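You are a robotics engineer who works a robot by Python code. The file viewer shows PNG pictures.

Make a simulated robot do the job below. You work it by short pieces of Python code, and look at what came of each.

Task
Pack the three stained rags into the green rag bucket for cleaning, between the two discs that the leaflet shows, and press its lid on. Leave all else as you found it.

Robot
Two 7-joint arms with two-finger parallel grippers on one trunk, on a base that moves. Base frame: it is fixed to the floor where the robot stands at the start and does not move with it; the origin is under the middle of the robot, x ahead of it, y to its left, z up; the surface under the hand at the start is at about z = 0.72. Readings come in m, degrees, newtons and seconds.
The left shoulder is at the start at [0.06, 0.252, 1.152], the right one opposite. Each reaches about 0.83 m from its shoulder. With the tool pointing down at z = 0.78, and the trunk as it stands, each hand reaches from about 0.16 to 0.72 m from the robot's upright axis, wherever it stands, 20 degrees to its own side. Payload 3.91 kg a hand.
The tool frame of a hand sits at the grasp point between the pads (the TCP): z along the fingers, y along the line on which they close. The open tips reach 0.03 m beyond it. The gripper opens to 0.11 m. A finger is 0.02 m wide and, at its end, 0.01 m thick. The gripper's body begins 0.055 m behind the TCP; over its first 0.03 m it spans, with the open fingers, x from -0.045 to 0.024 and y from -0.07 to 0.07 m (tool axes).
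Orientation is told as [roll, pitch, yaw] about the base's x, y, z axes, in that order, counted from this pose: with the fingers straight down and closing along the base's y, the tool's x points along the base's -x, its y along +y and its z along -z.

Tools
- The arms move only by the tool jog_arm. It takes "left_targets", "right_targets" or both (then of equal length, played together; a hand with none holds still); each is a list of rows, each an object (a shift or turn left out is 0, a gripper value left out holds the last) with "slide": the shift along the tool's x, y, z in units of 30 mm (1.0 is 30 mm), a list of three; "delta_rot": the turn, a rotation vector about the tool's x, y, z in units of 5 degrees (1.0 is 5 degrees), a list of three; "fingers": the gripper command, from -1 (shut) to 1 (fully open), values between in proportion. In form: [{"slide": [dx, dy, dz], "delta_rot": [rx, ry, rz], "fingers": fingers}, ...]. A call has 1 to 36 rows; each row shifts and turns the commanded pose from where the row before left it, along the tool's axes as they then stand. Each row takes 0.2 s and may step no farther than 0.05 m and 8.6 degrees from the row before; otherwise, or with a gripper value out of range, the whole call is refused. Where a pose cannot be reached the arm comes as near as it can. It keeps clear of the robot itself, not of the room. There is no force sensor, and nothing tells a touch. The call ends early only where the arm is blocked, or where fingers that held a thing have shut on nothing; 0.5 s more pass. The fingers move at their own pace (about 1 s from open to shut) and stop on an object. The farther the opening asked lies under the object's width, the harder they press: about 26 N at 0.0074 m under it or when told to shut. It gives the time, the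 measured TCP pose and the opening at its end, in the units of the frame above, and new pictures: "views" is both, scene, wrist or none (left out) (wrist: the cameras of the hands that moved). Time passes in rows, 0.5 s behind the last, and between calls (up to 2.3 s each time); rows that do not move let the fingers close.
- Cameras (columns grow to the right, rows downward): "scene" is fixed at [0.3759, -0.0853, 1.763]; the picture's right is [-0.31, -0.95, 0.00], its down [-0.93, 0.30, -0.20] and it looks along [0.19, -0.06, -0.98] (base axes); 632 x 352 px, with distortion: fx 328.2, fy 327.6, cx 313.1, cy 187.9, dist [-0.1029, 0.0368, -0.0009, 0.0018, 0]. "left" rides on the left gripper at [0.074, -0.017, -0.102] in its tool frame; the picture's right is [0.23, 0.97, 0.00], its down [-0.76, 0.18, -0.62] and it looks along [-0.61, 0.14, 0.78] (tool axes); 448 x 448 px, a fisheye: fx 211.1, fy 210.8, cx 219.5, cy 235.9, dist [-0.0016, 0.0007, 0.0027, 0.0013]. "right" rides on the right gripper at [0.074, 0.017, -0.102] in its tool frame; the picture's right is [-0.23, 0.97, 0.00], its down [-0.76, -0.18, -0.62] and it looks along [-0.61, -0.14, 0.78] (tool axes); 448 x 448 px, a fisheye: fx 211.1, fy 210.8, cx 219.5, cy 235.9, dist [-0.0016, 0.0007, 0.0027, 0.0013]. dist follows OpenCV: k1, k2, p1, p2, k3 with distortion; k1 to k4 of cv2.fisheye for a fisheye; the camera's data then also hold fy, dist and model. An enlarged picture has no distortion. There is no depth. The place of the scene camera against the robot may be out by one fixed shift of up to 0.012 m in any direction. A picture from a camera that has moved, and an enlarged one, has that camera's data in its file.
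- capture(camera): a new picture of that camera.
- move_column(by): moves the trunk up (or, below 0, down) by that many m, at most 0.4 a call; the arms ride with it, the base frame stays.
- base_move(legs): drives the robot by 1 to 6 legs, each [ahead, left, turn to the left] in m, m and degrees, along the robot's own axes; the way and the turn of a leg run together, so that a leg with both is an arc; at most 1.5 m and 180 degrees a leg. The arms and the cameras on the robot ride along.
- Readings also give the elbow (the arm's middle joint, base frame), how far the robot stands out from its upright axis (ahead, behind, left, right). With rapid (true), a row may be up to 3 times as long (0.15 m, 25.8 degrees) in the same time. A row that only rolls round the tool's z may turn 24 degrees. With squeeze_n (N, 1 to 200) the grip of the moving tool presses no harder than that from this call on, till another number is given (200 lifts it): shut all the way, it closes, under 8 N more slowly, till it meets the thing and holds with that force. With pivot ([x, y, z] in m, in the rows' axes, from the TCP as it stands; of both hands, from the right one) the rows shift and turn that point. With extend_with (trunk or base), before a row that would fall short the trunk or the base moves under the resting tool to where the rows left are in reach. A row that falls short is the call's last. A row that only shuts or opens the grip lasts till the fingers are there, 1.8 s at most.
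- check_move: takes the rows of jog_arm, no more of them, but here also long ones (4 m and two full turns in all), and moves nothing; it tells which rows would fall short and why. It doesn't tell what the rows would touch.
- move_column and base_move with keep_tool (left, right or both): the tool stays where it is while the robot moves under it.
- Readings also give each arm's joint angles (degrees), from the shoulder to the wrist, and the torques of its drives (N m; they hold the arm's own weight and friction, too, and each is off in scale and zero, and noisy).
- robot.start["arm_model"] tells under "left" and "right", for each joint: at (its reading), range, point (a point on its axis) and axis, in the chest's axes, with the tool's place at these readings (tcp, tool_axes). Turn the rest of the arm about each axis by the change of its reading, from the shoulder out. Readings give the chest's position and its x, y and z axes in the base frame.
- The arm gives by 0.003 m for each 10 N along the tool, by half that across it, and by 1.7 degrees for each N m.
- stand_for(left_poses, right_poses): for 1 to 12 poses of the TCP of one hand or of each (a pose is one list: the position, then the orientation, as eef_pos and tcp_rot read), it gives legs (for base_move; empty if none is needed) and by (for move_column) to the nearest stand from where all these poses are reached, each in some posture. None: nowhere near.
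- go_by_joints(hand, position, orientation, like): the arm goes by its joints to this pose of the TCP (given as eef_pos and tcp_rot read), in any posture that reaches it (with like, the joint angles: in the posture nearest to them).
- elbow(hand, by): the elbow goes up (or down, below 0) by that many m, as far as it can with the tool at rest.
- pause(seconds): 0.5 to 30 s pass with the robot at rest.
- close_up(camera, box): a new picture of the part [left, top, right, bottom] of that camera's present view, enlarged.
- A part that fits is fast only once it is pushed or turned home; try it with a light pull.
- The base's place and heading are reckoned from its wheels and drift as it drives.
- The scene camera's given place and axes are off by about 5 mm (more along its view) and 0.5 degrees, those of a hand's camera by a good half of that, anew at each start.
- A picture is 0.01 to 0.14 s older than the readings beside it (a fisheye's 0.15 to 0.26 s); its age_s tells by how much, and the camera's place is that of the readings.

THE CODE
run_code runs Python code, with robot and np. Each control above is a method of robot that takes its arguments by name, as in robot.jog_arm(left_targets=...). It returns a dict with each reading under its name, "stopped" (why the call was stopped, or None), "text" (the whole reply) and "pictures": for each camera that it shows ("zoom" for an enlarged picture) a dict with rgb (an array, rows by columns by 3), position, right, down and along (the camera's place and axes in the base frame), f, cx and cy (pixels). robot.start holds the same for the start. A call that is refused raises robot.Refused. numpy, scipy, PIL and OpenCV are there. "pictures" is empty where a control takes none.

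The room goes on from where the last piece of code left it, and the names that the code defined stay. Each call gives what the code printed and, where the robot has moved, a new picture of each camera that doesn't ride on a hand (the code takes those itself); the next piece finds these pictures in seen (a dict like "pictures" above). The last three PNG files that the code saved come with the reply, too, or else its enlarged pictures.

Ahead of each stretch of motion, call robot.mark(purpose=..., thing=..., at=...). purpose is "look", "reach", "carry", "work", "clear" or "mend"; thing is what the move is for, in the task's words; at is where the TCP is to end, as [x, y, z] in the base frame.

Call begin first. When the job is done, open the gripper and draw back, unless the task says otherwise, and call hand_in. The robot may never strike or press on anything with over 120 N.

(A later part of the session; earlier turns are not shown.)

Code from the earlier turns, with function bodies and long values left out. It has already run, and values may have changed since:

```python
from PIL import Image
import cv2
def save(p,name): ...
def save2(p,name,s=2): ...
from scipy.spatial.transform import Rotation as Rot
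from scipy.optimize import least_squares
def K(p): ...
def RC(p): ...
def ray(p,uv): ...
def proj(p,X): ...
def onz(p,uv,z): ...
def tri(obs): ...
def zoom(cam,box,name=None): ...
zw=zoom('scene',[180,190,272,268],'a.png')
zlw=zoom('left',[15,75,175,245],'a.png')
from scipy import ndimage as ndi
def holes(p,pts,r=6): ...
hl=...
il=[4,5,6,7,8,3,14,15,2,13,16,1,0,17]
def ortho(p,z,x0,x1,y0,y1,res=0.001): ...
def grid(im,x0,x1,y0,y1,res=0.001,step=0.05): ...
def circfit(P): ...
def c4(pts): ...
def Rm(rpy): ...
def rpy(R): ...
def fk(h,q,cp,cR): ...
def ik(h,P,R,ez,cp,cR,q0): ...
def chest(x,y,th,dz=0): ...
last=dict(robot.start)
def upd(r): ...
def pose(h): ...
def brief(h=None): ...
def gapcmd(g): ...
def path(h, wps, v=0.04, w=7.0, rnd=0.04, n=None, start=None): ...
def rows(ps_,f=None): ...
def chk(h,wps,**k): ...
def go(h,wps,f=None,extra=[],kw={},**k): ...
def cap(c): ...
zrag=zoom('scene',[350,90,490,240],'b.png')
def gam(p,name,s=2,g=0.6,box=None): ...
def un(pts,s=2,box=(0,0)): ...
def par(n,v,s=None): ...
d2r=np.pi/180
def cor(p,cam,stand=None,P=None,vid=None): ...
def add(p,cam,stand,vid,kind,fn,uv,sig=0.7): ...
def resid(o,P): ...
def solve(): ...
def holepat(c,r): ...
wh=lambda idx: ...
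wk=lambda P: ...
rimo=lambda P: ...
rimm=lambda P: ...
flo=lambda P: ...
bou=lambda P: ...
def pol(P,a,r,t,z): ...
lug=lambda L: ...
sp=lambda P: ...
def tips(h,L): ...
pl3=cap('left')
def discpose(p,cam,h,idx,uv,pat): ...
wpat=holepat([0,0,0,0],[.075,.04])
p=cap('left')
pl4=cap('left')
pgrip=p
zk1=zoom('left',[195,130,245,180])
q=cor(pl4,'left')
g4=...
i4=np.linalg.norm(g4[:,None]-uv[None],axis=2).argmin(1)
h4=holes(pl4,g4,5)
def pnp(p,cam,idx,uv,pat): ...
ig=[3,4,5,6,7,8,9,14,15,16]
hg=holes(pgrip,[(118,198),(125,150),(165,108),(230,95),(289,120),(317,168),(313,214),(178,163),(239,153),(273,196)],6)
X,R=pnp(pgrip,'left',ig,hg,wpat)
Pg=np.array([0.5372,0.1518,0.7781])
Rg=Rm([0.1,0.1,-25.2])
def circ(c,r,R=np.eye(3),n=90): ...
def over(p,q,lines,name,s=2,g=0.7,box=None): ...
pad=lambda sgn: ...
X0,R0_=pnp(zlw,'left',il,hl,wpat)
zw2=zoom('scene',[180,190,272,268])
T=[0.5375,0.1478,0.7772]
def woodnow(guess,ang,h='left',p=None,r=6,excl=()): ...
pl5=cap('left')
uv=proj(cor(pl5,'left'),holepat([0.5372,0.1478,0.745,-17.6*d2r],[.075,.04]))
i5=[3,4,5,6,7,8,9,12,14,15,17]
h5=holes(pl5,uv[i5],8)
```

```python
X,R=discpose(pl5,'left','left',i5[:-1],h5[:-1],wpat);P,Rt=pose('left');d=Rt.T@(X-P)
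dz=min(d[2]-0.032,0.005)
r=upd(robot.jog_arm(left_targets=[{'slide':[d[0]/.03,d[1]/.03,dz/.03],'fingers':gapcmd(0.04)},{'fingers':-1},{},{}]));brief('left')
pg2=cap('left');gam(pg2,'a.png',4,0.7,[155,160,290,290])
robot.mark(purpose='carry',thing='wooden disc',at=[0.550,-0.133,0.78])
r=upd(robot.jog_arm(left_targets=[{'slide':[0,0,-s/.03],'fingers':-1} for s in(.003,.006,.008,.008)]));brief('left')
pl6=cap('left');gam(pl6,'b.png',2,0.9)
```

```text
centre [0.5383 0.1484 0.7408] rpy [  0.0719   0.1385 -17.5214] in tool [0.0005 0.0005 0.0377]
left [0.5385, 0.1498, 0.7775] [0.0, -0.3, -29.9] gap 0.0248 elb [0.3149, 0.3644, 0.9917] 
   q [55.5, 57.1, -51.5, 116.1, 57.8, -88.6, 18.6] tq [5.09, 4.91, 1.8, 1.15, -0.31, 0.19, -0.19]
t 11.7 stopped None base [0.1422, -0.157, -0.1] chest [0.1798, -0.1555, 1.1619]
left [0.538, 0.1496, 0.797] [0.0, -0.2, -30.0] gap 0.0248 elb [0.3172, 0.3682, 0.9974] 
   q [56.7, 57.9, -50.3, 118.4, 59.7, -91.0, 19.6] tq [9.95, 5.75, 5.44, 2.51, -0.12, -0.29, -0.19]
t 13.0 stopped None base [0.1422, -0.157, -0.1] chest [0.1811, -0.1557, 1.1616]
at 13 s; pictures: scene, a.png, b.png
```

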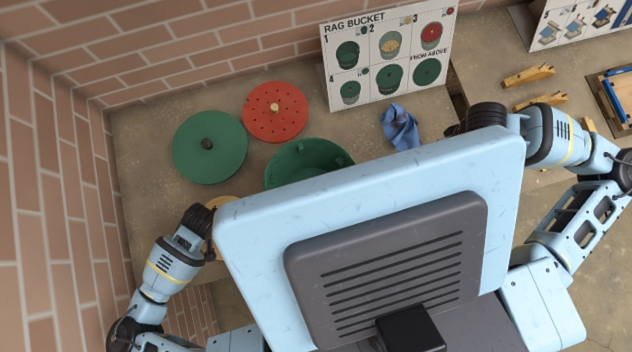

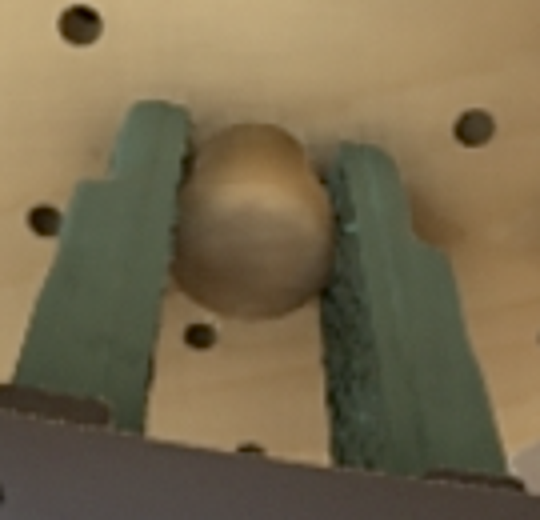

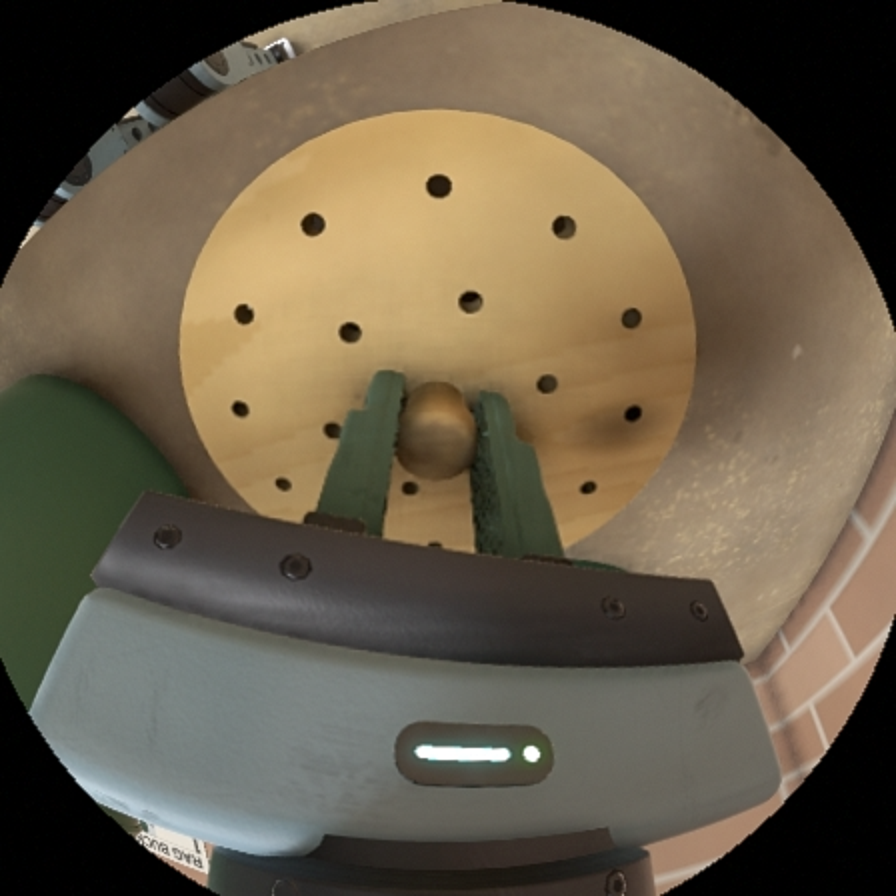

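```python
i6=[2,3,4,5,6,7,8,9,10,14,15,16]
g6=un([(283,484),(240,409),(244,314),(313,224),(439,186),(564,227),(631,318),(633,413),(588,488),(350,332),(470,302),(547,384)])
h6=holes(pl6,g6,7);discpose(pl6,'left','left',i6,h6,wpat)
P,_=pose('left');T=[0.548,-0.133,1.028]
go('left',[([P[0],P[1]-0.01,1.035],[0,0,-35]),(T,[0,0,-55])],rnd=0.06,v=0.028,f=-1,extra=[{}])
pl7=cap('left');gam(pl7,'b.png',2,0.75);pr7=cap('right');gam(pr7,'c.png',2,0.9)
h7=holes(pl7,g6,7);discpose(pl7,'left','left',i6,h7,wpat)
```

```text
centre [0.5368 0.147  0.7657] rpy [  0.0159   0.1359 -17.3396] in tool [-0.0001 -0.0028  0.0313]
left [0.5474, -0.1354, 1.0276] [0.1, 0.3, -54.7] gap 0.0248 elb [0.5237, 0.1667, 1.1598] 
   q [115.6, 17.0, -79.4, 108.0, 93.9, -100.4, 36.7] tq [14.38, -0.24, 6.49, -0.48, -0.18, -0.32, -0.13]
t 17.5 stopped None base [0.1422, -0.157, -0.1] chest [0.1811, -0.1557, 1.1618]
centre [ 0.5472 -0.1375  0.9958] rpy [  0.244   0.463 -42.096] in tool [-0.0018 -0.0014  0.0318]
at 17 s; pictures: scene, b.png, c.png
```

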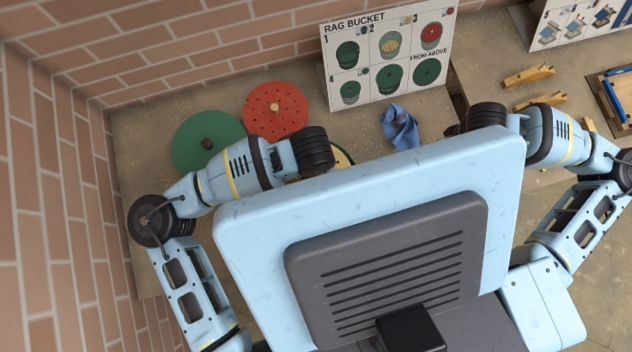

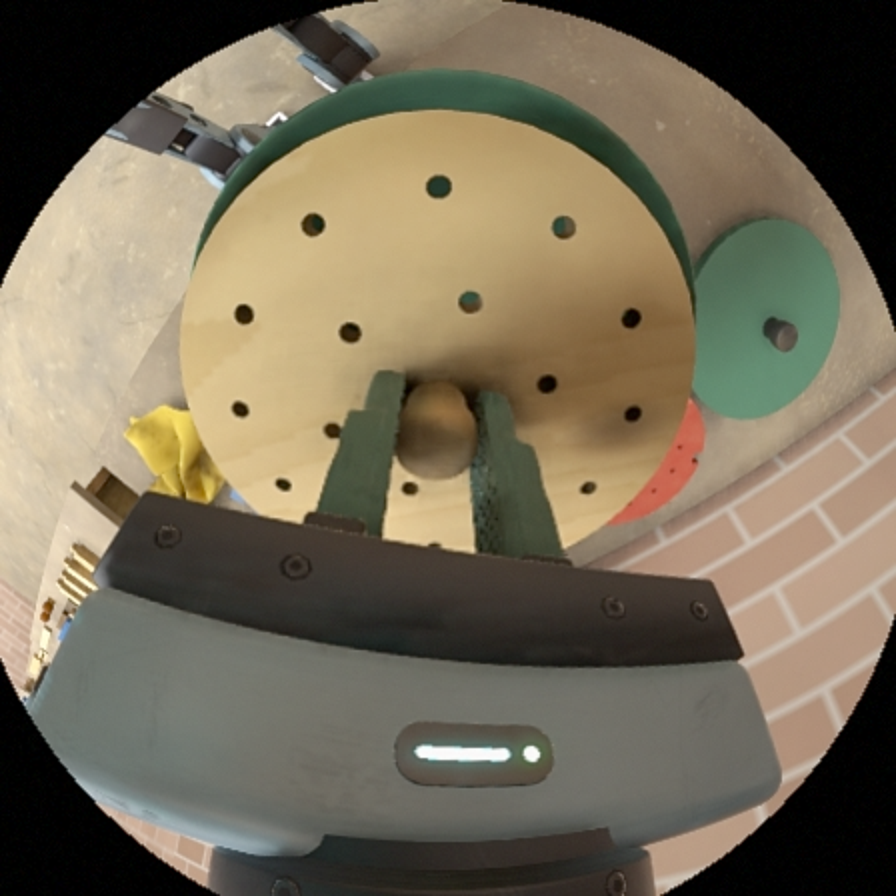

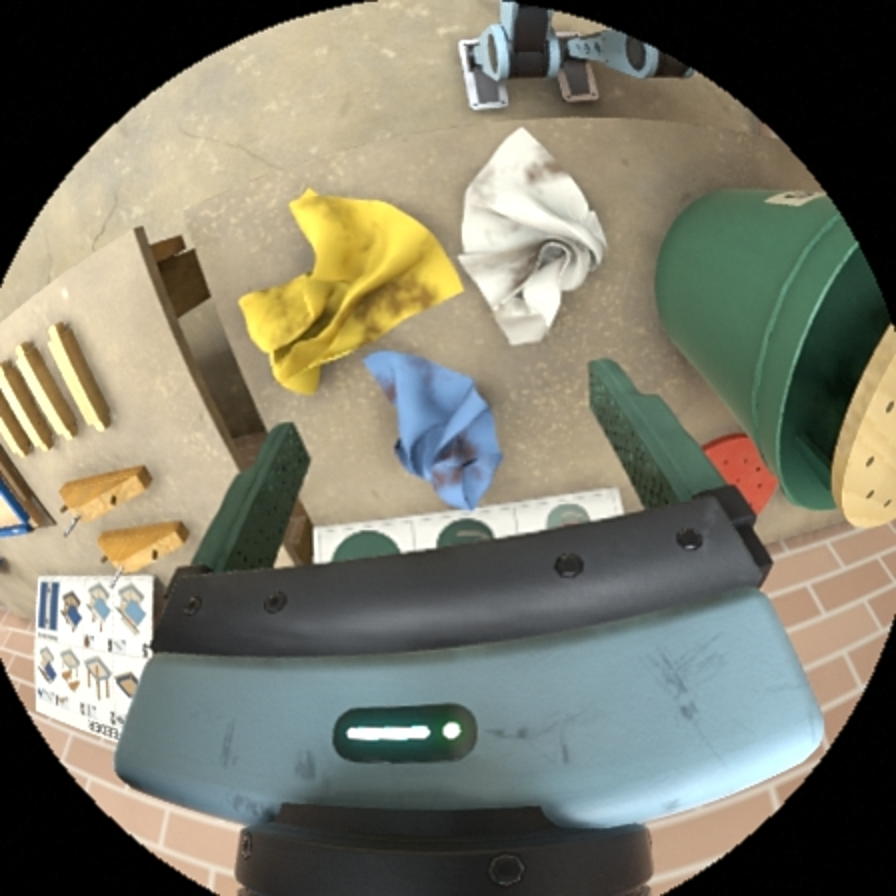

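```python
def samp(img,uv): return ndi.map_coordinates(img,[uv[:,1],uv[:,0]],order=1,mode='nearest')
def edge(p,q,c,r,angs,feat,w=0.012,sign=1):
    img=feat(np.asarray(p['rgb']).astype(float));out=[]
    for a in np.radians(angs):
        rr=np.linspace(r-w,r+w,121);X=np.array(c)+np.c_[rr*np.cos(a),rr*np.sin(a),0*rr];uv=proj(q,X)
        px=np.linalg.norm(uv[-1]-uv[0])/120
        g=sign*ndi.gaussian_filter1d(samp(img,uv),0.8/px,order=1,mode='nearest');k=g.argmax();out.append(uv[k])
    return np.array(out)
red=lambda im:im[...,0]
def fixfit(P,r):
    s=least_squares(lambda c:np.linalg.norm(P[:,:2]-c,axis=1)-r,circfit(P)[0][:2],loss='soft_l1',f_scale=.0005);return s.x,float(np.std(s.fun))
q=cor(pl7,'left');e7=edge(pl7,q,[0.549,-0.133,0.9474],0.1248,np.arange(50,205,5),red)
for z in(0.944,0.9474,0.951): Pq=onz(q,e7,z);print(z,circfit(Pq),fixfit(Pq,0.1248))
over(pl7,q,[onz(q,e7,.9474),circ([0.5472,-0.1375,0.9958],.0995)],'a.png')
cp=np.array(last['chest position']);cR=np.array(last['chest axes']).T
for z in(1.028,0.95,0.87,0.78):
    for ez in (1.1,1.16,1.22,1.28):
        qq,e,pts=ik('left',np.array([0.549,-0.133,z]),Rm([0,0,-55]),ez,cp,cR,np.array(last['left_joint angles']))
        u=pts[3]-pts[5];u/=np.linalg.norm(u);rim=circ([0.549,-0.133,.9474],.125)-pts[5];t=np.clip(rim@u,0,.3);dd=np.linalg.norm(rim-t[:,None]*u,axis=1).min()
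        print(z,qq.round(),pts[3],round(e,4),'clear',round(dd-0.058,3))
```

```text
0.944 (array([ 0.5478, -0.1359,  0.1279]), 0.003890872589134548) (array([ 0.5467, -0.1332]), 0.004002607699544603)
0.9474 (array([ 0.5468, -0.135 ,  0.1255]), 0.003818416897894679) (array([ 0.5476, -0.1344]), 0.003884455092621428)
0.951 (array([ 0.5457, -0.134 ,  0.123 ]), 0.003741699107170124) (array([ 0.5478, -0.1358]), 0.0038067353858388963)
1.028 [ 104.   14.  -66.  108.   86. -113.   36.] [0.5241 0.1511 1.1   ] 0.0 clear 0.144
1.028 [ 115.   18.  -79.  108.   94. -100.   36.] [0.5248 0.1692 1.16  ] 0.0 clear 0.184
1.028 [127.  19. -92. 108. 101. -88.  35.] [0.5169 0.174  1.22  ] 0.0 clear 0.213
1.028 [ 139.   17. -105.  108.  110.  -76.   31.] [0.5002 0.1654 1.28  ] 0.0 clear 0.232
0.95 [105.  18. -82. 110.  83. -98.  35.] [0.52   0.1717 1.1   ] 0.0 clear 0.117
0.95 [117.  18. -94. 110.  90. -86.  36.] [0.5237 0.174  1.16  ] 0.0 clear 0.142
0.95 [ 128.   16. -106.  110.   98.  -74.   35.] [0.5192 0.1636 1.22  ] 0.0 clear 0.16
0.95 [ 140.   12. -119.  110.  108.  -61.   32.] [0.5051 0.1385 1.28  ] 0.0 clear 0.17
0.87 [106.  18. -97. 107.  79. -84.  35.] [0.52   0.1717 1.1   ] 0.0 clear 0.07
0.87 [ 118.   15. -110.  107.   87.  -71.   37.] [0.5271 0.1582 1.16  ] 0.0 clear 0.089
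0.87 [ 129.   10. -122.  107.   96.  -58.   36.] [0.5245 0.1298 1.22  ] 0.0 clear 0.103
0.87 [ 141.    1. -136.  107.  110.  -42.   31.] [0.5075 0.0794 1.28  ] 0.0 clear 0.11
0.78 [ 108.   13. -114.  100.   78.  -66.   36.] [0.5249 0.1459 1.1   ] 0.0 clear 0.015
0.78 [ 120.    6. -128.  100.   88.  -52.   38.] [0.5326 0.1096 1.16  ] 0.0 clear 0.037
0.78 [ 131.   -6. -144.  100.  103.  -34.   36.] [0.5223 0.0459 1.22  ] 0.0 clear 0.056
0.78 [ 133.   -9. -147.  100.  108.  -30.   34.] [0.5167 0.0287 1.2309] 0.0 clear 0.06
at 17 s; pictures: a.png
```

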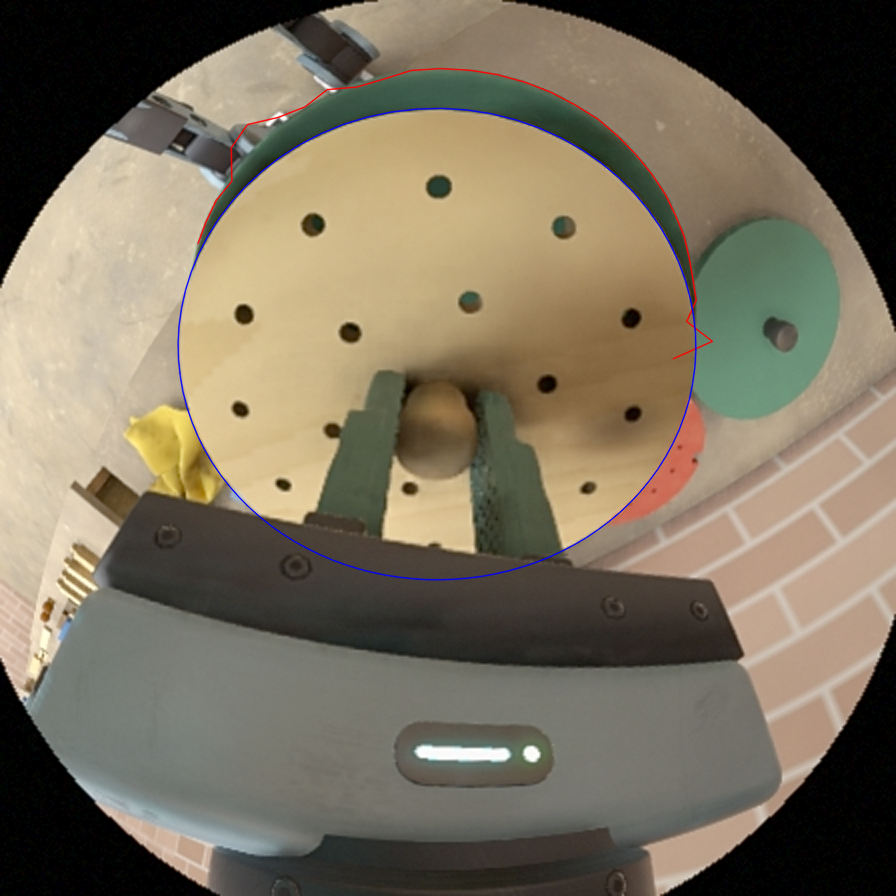

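```python
robot.mark(purpose='carry',thing='wooden disc',at=[0.548,-0.133,0.78])
r=upd(robot.elbow(hand='left',by=0.11));brief('left')
go('left',[([0.5478,-0.1326,0.962],[0,0,-55])],v=0.022,f=-1,extra=[{}])
pl8=cap('left');h8=holes(pl8,g6,7);X8,R8=discpose(pl8,'left','left',i6,h8,wpat)
q=cor(pl8,'left');e8=edge(pl8,q,[0.548,-0.134,0.9474],0.1248,np.arange(40,225,5),red,w=0.008)
for z in(0.944,0.9474,0.951): Pq=onz(q,e8,z);print(z,circfit(Pq),fixfit(Pq,0.1248))
over(pl8,q,[onz(q,e8,.9474),circ(X8,.0995)],'a.png')
```

```text
left [0.5474, -0.1354, 1.0271] [0.2, 0.4, -55.2] gap 0.0248 elb [0.5075, 0.1643, 1.2659] 
   q [136.4, 16.7, -101.8, 108.0, 108.1, -79.4, 32.1] tq [13.51, 1.04, 5.97, -1.91, -0.15, -0.15, -0.2]
t 18.6 stopped None base [0.1422, -0.157, -0.1] chest [0.1807, -0.156, 1.1619]
left [0.5484, -0.1329, 0.9625] [-0.3, 0.0, -54.7] gap 0.0248 elb [0.5127, 0.1629, 1.2369] 
   q [131.5, 16.1, -107.5, 109.4, 101.4, -72.9, 34.4] tq [14.24, 0.59, 6.16, -1.27, -0.25, -0.16, -0.15]
t 19.8 stopped None base [0.1422, -0.157, -0.1] chest [0.1811, -0.1557, 1.1616]
centre [ 0.5482 -0.1357  0.9305] rpy [ -0.2586   0.1171 -42.0372] in tool [-0.0022 -0.0016  0.032 ]
0.944 (array([ 0.5484, -0.1346,  0.1257]), 0.001284012972851775) (array([ 0.5481, -0.1338]), 0.0013242690178200157)
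0.9474 (array([ 0.5468, -0.1331,  0.1221]), 0.0012466360767715925) (array([ 0.5493, -0.1358]), 0.0016801482463503538)
0.951 (array([ 0.5451, -0.1316,  0.1182]), 0.0012070605397455287) (array([ 0.5503, -0.1377]), 0.0027679850242561983)
at 20 s; pictures: scene, a.png
```

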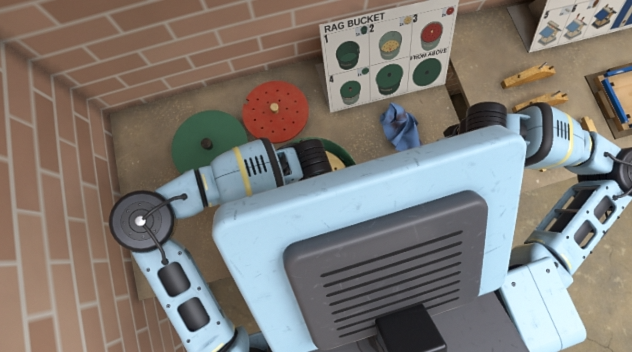

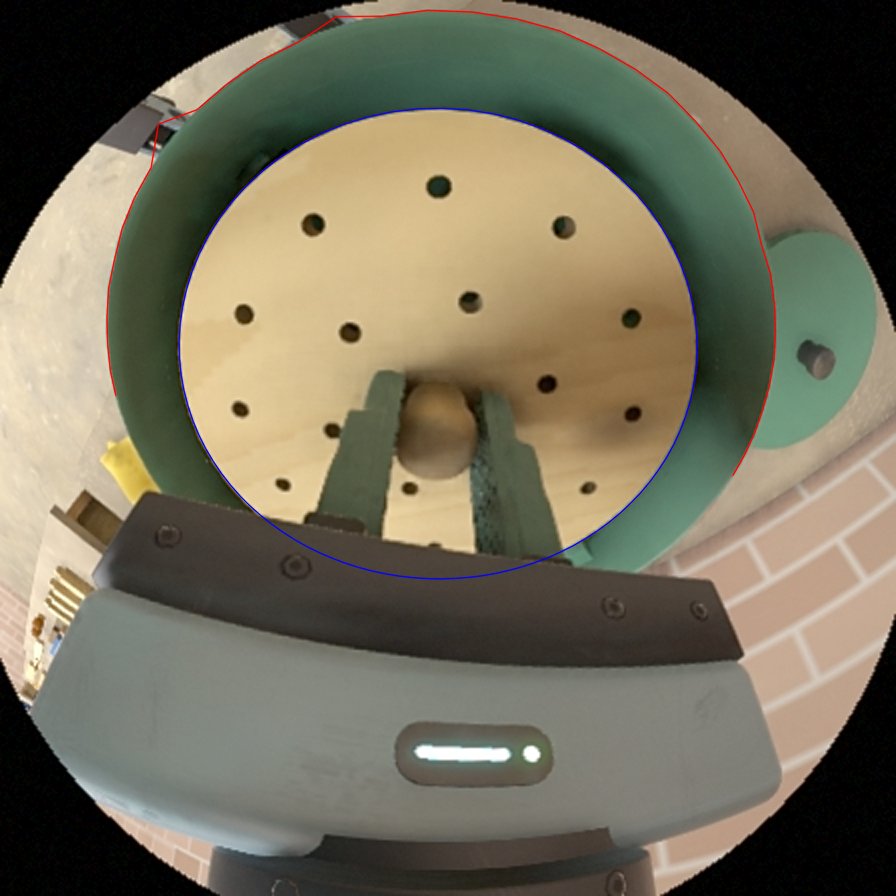

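```python
P,Rt=pose('left')
go('left',[([P[0]-0.0002,P[1]+0.0015,0.94],Rt),([P[0]-0.0002,P[1]+0.0015,0.785],Rt)],v=0.018,f=-1,extra=[{}],rnd=0.005)
pl9=cap('left');gam(pl9,'a.png',2,0.7);h9=holes(pl9,g6,7);X9,R9=discpose(pl9,'left','left',i6,h9,wpat)
pr9=cap('right');gam(pr9,'b.png',2,0.8)
```

```text
left [0.5487, -0.1324, 0.7856] [0.0, -0.4, -54.6] gap 0.0248 elb [0.5276, 0.1343, 1.132] 
   q [113.9, 10.8, -120.7, 100.8, 82.2, -59.7, 37.7] tq [14.08, -0.51, 5.51, 0.11, -0.23, -0.12, -0.2]
t 22.6 stopped None base [0.1422, -0.157, -0.1] chest [0.1809, -0.1548, 1.1629]
centre [ 0.5495 -0.1332  0.7521] rpy [ -0.5927  -0.8975 -42.1298] in tool [-0.0009  0.0002  0.0335]
at 23 s; pictures: scene, a.png, b.png
```

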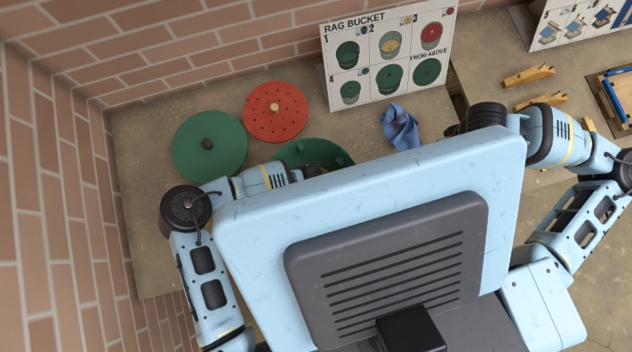

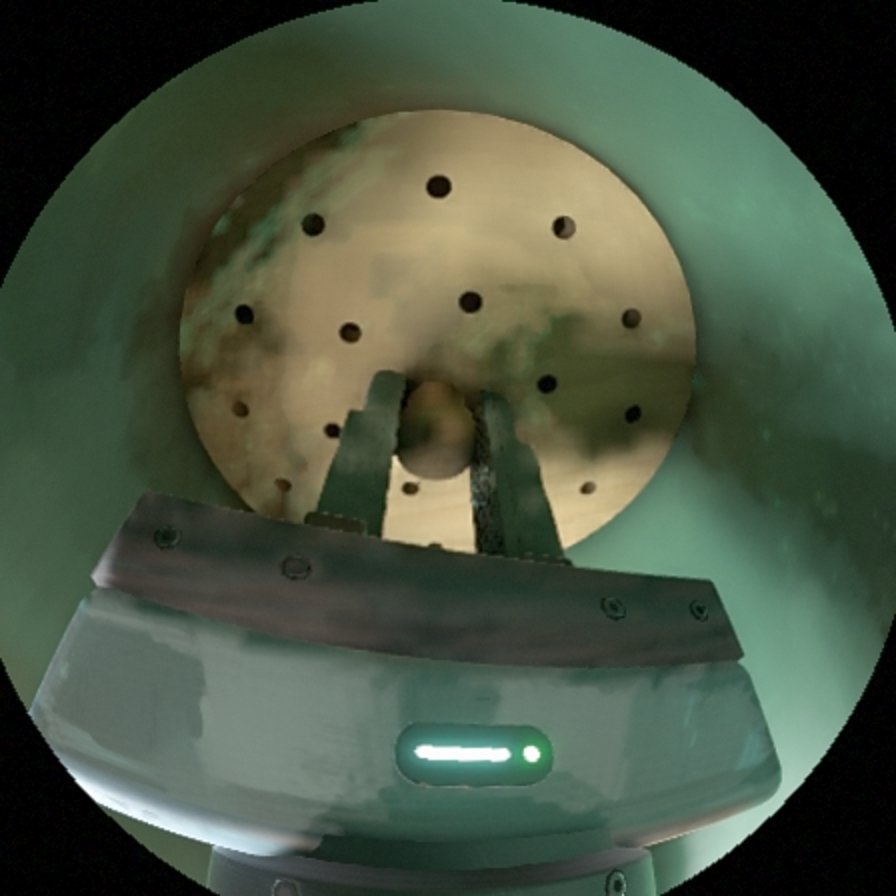

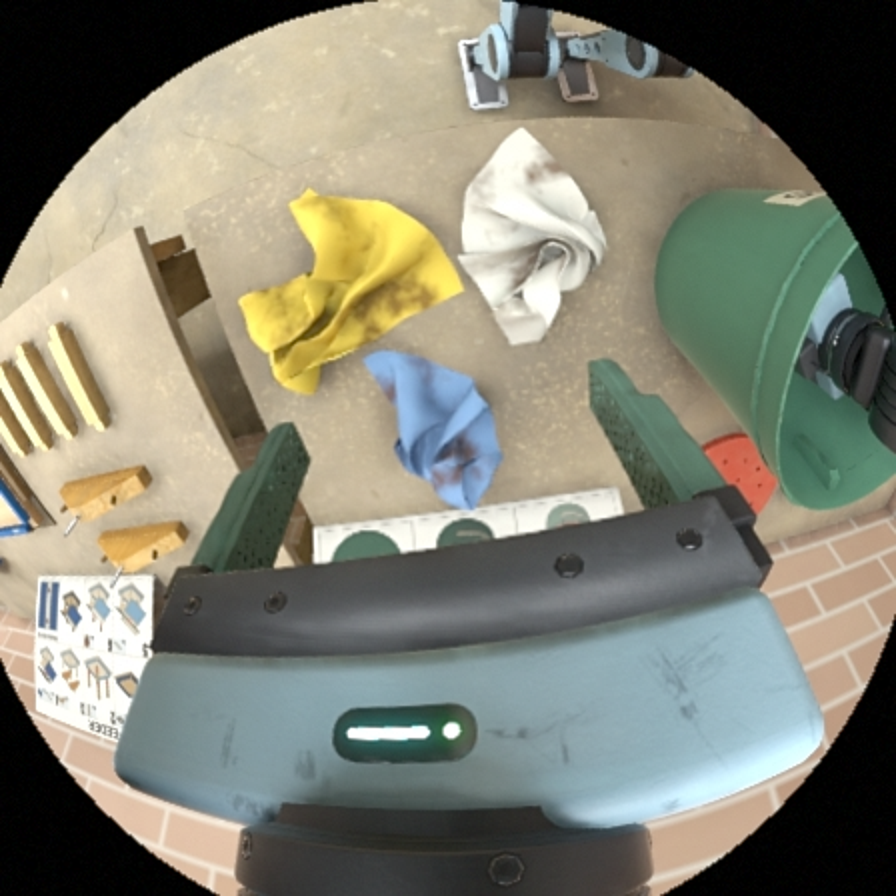

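```python
r=upd(robot.jog_arm(left_targets=[{'slide':[0,0,s/.03]} for s in(.003,.003,.001)]));brief('left')
```

```text
left [0.549, -0.1308, 0.7823] [0.1, -0.3, -54.6] gap 0.0248 elb [0.5303, 0.1327, 1.1307] 
   q [113.5, 10.7, -120.8, 100.4, 81.9, -59.7, 37.6] tq [10.6, -0.85, 3.6, -0.63, -0.44, 0.43, -0.19]
t 23.4 stopped None base [0.1423, -0.1569, -0.1] chest [0.1808, -0.1545, 1.1635]
at 23 s; pictures: scene
```

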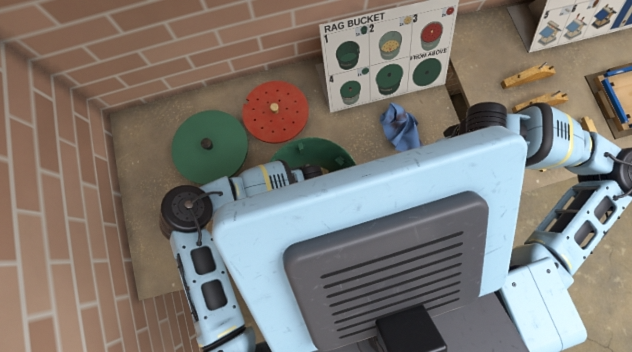

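```python
T=[0.56,0.14,1.03]
robot.mark(purpose='clear',thing='wooden disc',at=T)
P,Rt=pose('left');Pc=P-[0,0,0.003]
rr=[{'slide':[0,0,-.002/.03],'fingers':gapcmd(0.06)},{},{}]+rows(path('left',[([P[0],P[1],1.04],Rt),(T,[0,0,-25])],v=0.035,rnd=0.05,start=(Pc+[0,0,.002],Rt)))+[{}]
c=robot.check_move(left_targets=rr)['text'];print(c,len(rr));assert 'every row' in c
r=upd(robot.jog_arm(left_targets=rr));brief('left')
pl10=cap('left');gam(pl10,'a.png',2,0.7)
pr10=cap('right');zr10=zoom('right',[110,55,315,260]);q=cor(zr10,'right')
B=(0.35,0.82,-0.70,-0.25);Image.fromarray(np.hstack([grid(ortho(x,0.73,*B,res=.0007),*B,res=.0007) for x in (q,cor(zrag,'scene'))])).save('b.png')
```

```text
every row is in reach 21
left [0.5624, 0.1423, 1.0266] [0.1, 0.0, -25.1] gap 0.0598 elb [0.365, 0.3767, 1.2309] 
   q [143.8, 61.7, -112.2, 120.2, 103.1, -86.4, 30.3] tq [10.55, -3.32, 5.48, -1.04, -0.21, -0.24, -0.16]
t 27.9 stopped None base [0.1422, -0.157, -0.1] chest [0.1802, -0.1551, 1.1628]
at 28 s; pictures: scene, a.png, b.png
```

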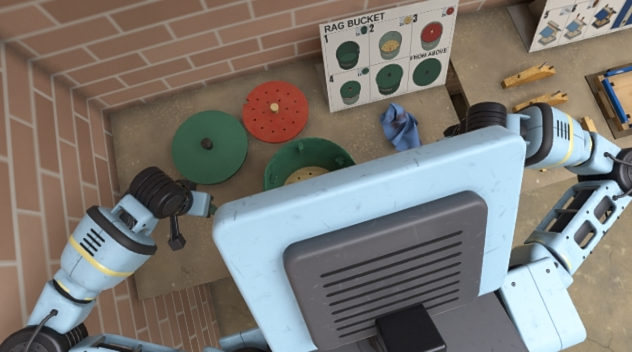

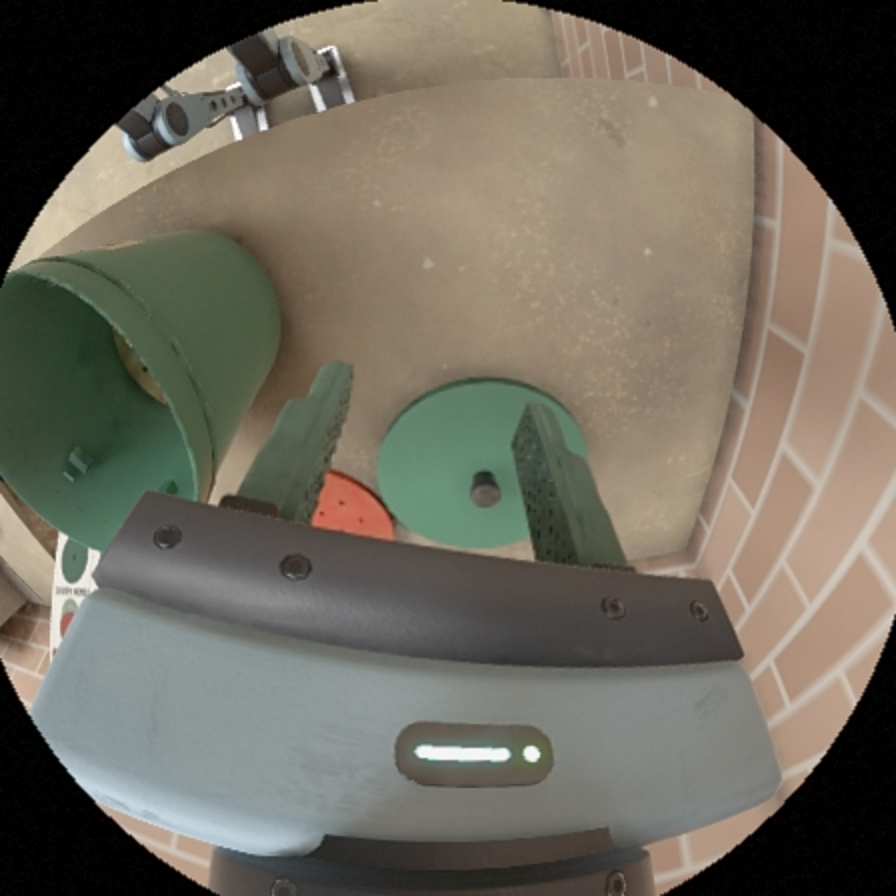

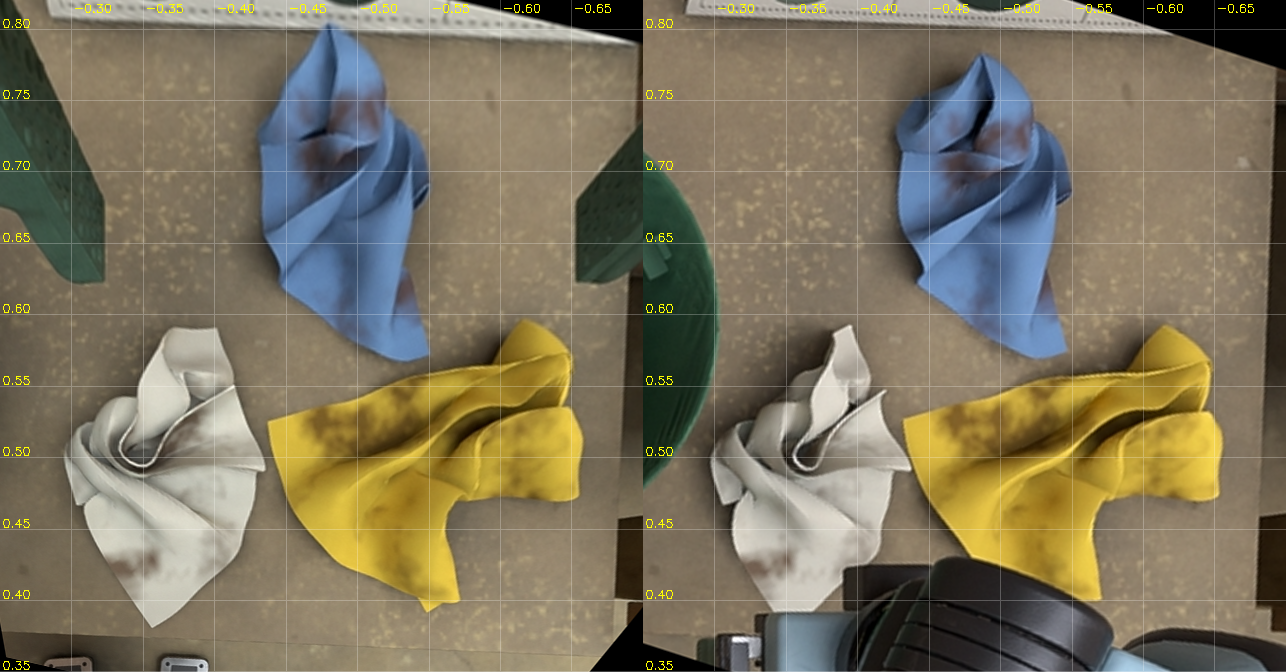

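```python
T=[0.492,-0.365,0.756]
robot.mark(purpose='reach',thing='white stained rag',at=T)
go('right',[([T[0],T[1]-0.005,0.86],[0,0,60]),(T,[0,0,60])],f=1,v=0.035,rnd=0.05,extra=[{}])
p=cap('right');gam(p,'a.png',2,0.9)
```

```text
right [0.4927, -0.3655, 0.757] [0.2, 0.2, 60.0] gap 0.1101 elb [0.3968, -0.6457, 1.0291] 
   q [84.1, 50.9, -94.8, 122.6, -122.6, 77.3, -163.7] tq [11.56, 0.24, 6.23, 3.2, -0.04, -0.02, -0.1]
t 31.0 stopped None base [0.1422, -0.157, -0.1] chest [0.1802, -0.1551, 1.1627]
at 31 s; pictures: scene, a.png
```

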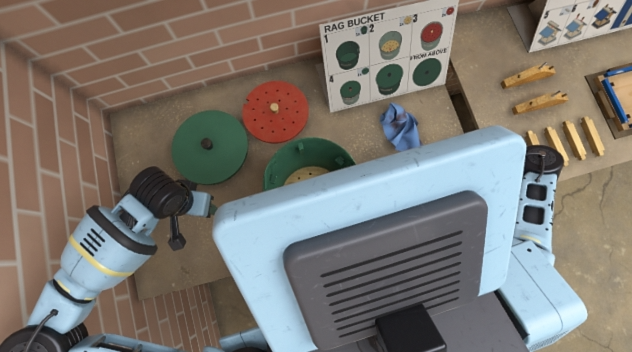

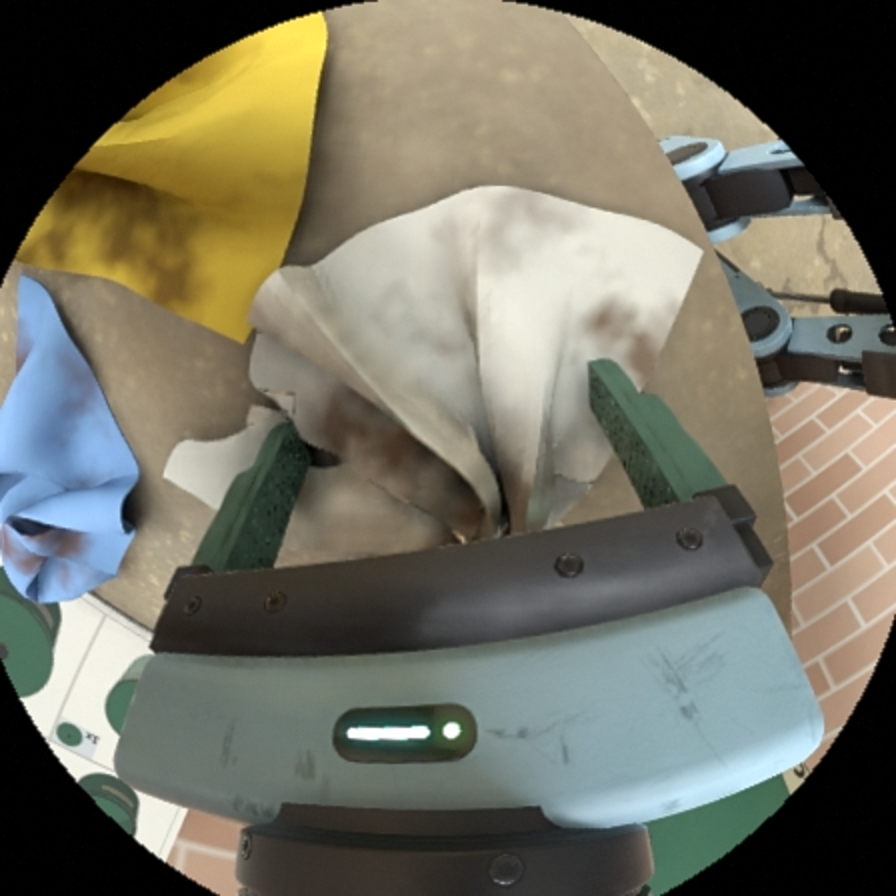

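```python
print('floor thing',onz(cor(p,'right'),un([(780,296),(880,302)]),0.01))
r=upd(robot.jog_arm(right_targets=[{'slide':[0,0,.002/.03],'fingers':0.6},{'fingers':-1},{}]));brief('right')
robot.mark(purpose='carry',thing='white stained rag',at=[0.548,-0.133,0.86])
go('right',[([0.495,-0.375,0.98],[0,0,50]),([0.52,-0.34,1.15],[0,0,45])],f=-1,v=0.032,rnd=0.05)
p=cap('right');gam(p,'a.png',2,0.9);p=cap('left');gam(p,'b.png',2,0.9)
```

```text
floor thing [[-0.1007  0.242   0.01  ]
 [-0.495   0.4933  0.01  ]]
right [0.4915, -0.3629, 0.758] [0.3, 0.1, 60.1] gap 0.0053 elb [0.3965, -0.6451, 1.0309] 
   q [84.1, 50.9, -94.5, 122.7, -122.3, 77.3, -163.8] tq [10.26, 1.63, 4.26, 1.27, -0.59, 0.11, -0.14]
t 34.2 stopped None base [0.1422, -0.157, -0.1] chest [0.1798, -0.1548, 1.1627]
right [0.5187, -0.3421, 1.1469] [-0.3, 0.0, 45.1] gap 0.0051 elb [0.4392, -0.6225, 1.2361] 
   q [132.3, 45.3, -74.9, 119.9, -65.2, 106.8, -145.1] tq [13.61, -4.25, 7.11, -2.75, -0.08, 0.08, -0.07]
t 37.7 stopped None base [0.1422, -0.157, -0.1] chest [0.1801, -0.1559, 1.161]
at 38 s; pictures: scene, a.png, b.png
```

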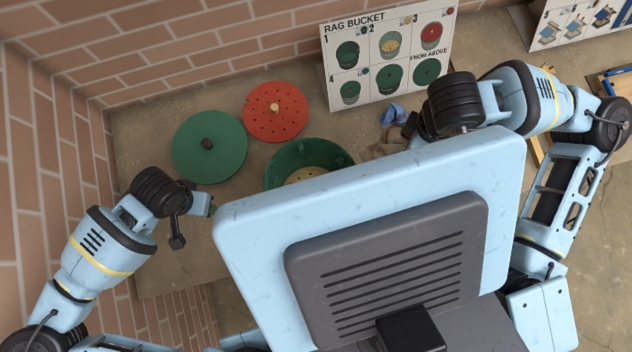

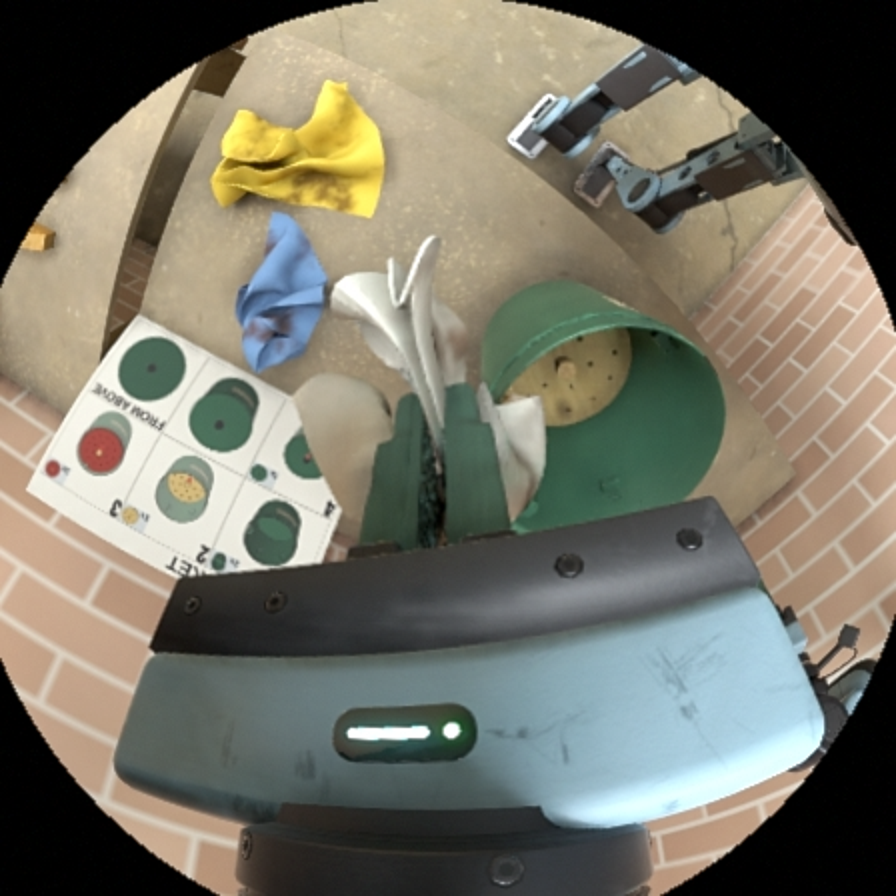

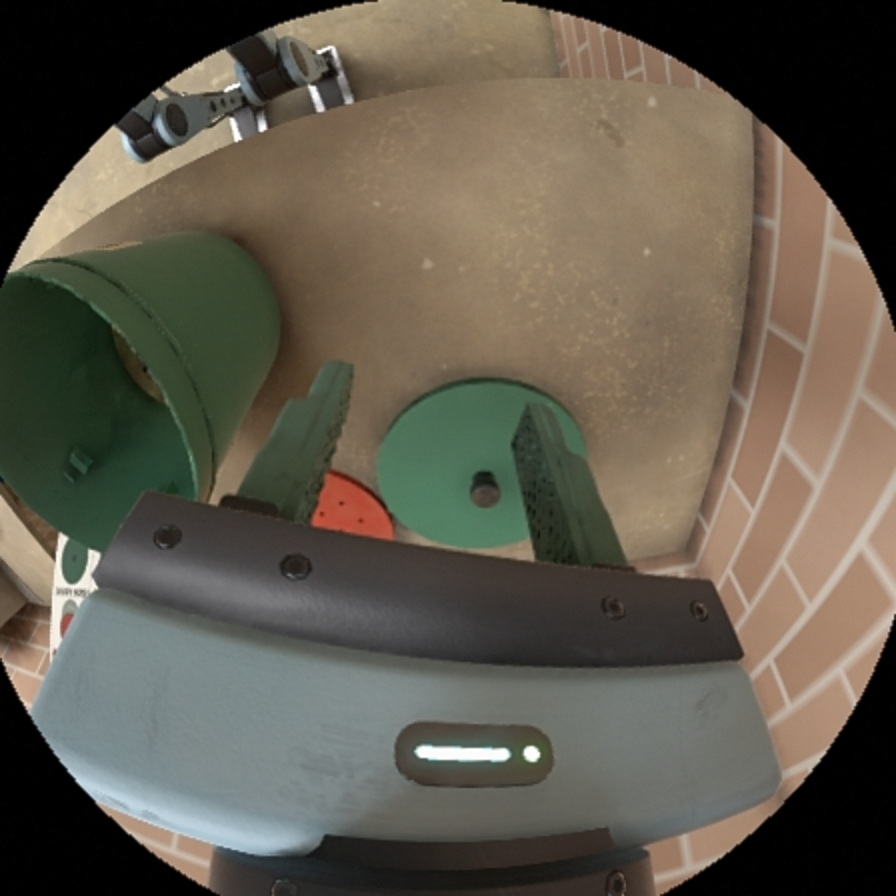

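```python
BC=np.array([0.5485,-0.1335])
go('right',[([*BC,1.11],[0,0,45]),([*BC,0.85],[0,0,45])],f=-1,v=0.03,rnd=0.05)
p=cap('right');gam(p,'a.png',2,0.7);p=cap('left');gam(p,'b.png',2,0.8)
```

```text
right [0.5497, -0.1315, 0.8498] [-0.1, -0.3, 44.6] gap 0.0051 elb [0.5296, -0.4314, 1.1071] 
   q [108.1, 9.6, -102.0, 99.6, -99.5, 78.1, -132.8] tq [16.2, -3.16, 8.47, 0.71, 0.03, -0.04, -0.14]
t 42.2 stopped None base [0.1422, -0.157, -0.1] chest [0.1801, -0.1558, 1.1613]
at 43 s; pictures: scene, a.png, b.png
```

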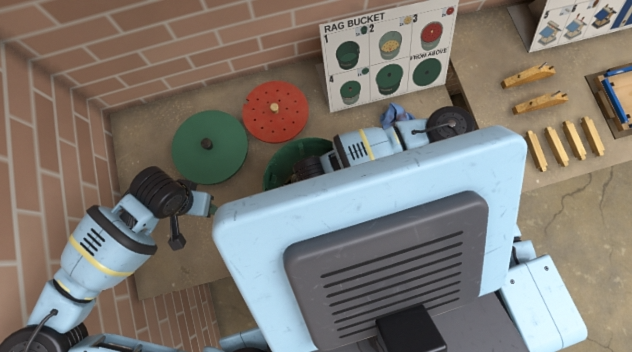

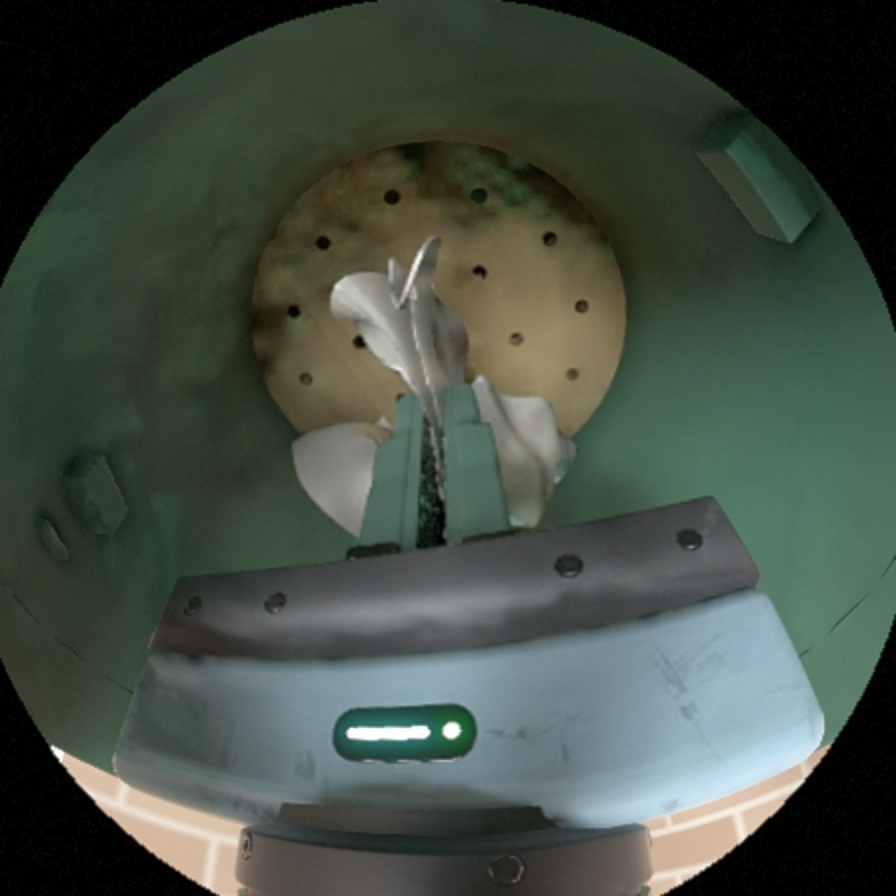

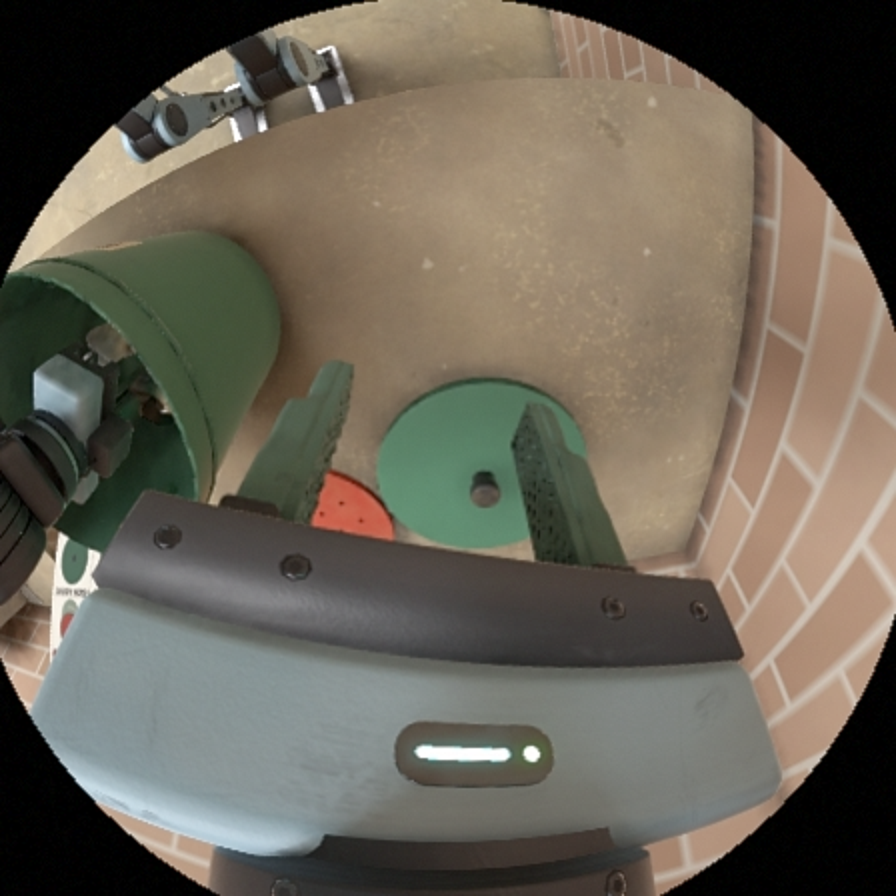

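```python
go('right',[([*BC,0.822],[0,0,45])],f=-1,v=0.025)
robot.mark(purpose='clear',thing='white stained rag',at=[*BC,1.01])
rr=[{'fingers':0.7}]+rows(path('right',[([*BC,1.01],[0,0,45])],v=0.035))
r=upd(robot.jog_arm(right_targets=rr));brief('right')
p=cap('right');gam(p,'a.png',2,0.7)
```

```text
right [0.5486, -0.1346, 0.8233] [0.5, -0.1, 45.1] gap 0.0051 elb [0.5263, -0.4328, 1.0902] 
   q [105.5, 9.5, -103.8, 98.1, -101.7, 76.0, -134.0] tq [16.03, -3.12, 7.77, 0.59, 0.0, -0.06, -0.17]
t 43.6 stopped None base [0.1422, -0.157, -0.1] chest [0.1801, -0.1558, 1.1613]
right [0.548, -0.1313, 1.009] [-0.3, 0.1, 45.1] gap 0.0939 elb [0.5299, -0.4391, 1.1939] 
   q [122.6, 10.7, -89.6, 102.9, -82.9, 90.4, -132.8] tq [15.96, -0.9, 8.2, -0.69, -0.08, 0.02, -0.19]
t 46.9 stopped None base [0.1422, -0.157, -0.1] chest [0.1812, -0.1564, 1.1607]
at 47 s; pictures: scene, a.png
```

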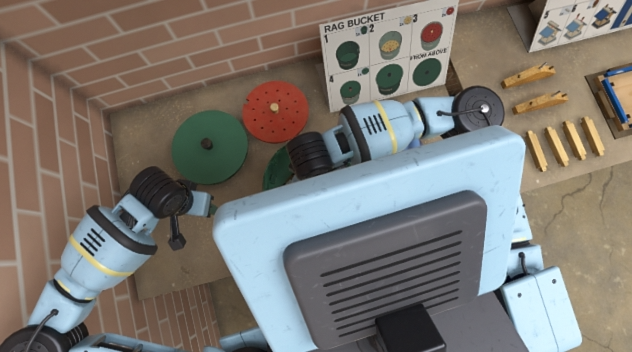

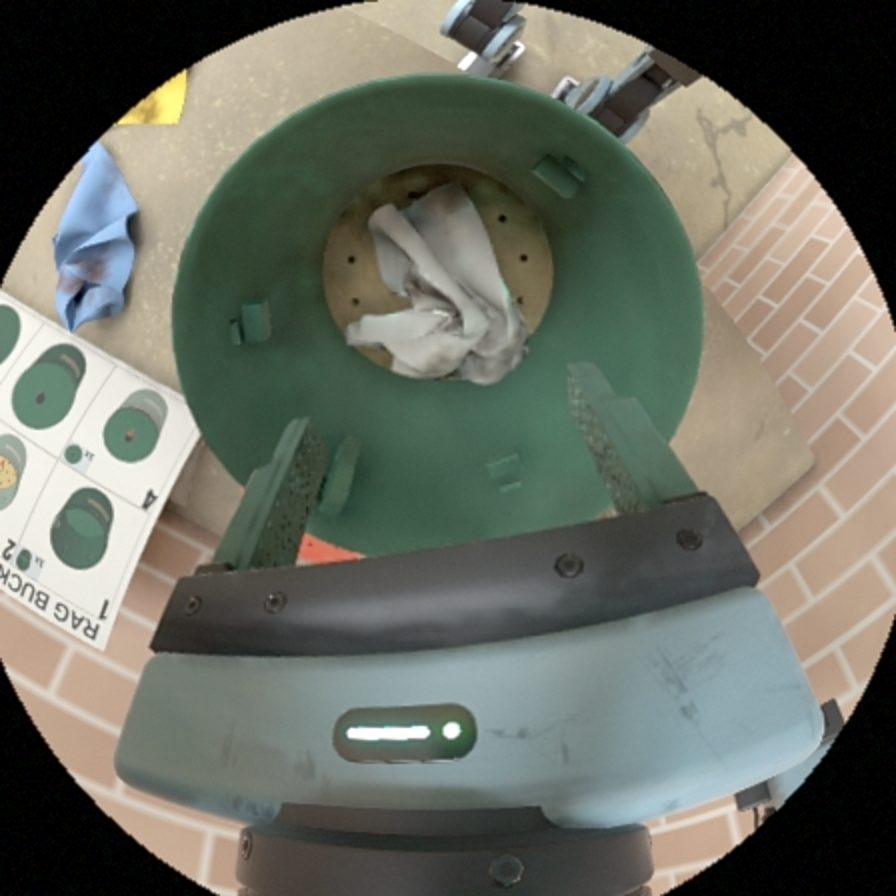

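```python
T=[0.503,-0.548,0.756]
robot.mark(purpose='reach',thing='yellow stained rag',at=T)
go('right',[([0.52,-0.38,1.01],[0,0,-5]),([T[0],T[1],0.88],[0,0,-50]),(T,[0,0,-50])],f=1,v=0.038,rnd=0.07)
p=cap('right');gam(p,'a.png',2,0.9)
```

```text
right [0.5019, -0.5477, 0.7583] [-0.2, 0.1, -49.7] gap 0.1099 elb [0.3046, -0.7214, 1.1111] 
   q [97.6, 74.7, -109.3, 115.3, -111.7, 60.3, -83.0] tq [9.2, 1.19, 6.5, 1.21, -0.01, -0.1, -0.13]
t 51.1 stopped None base [0.1422, -0.157, -0.1] chest [0.1815, -0.1566, 1.1625]
at 51 s; pictures: scene, a.png
```

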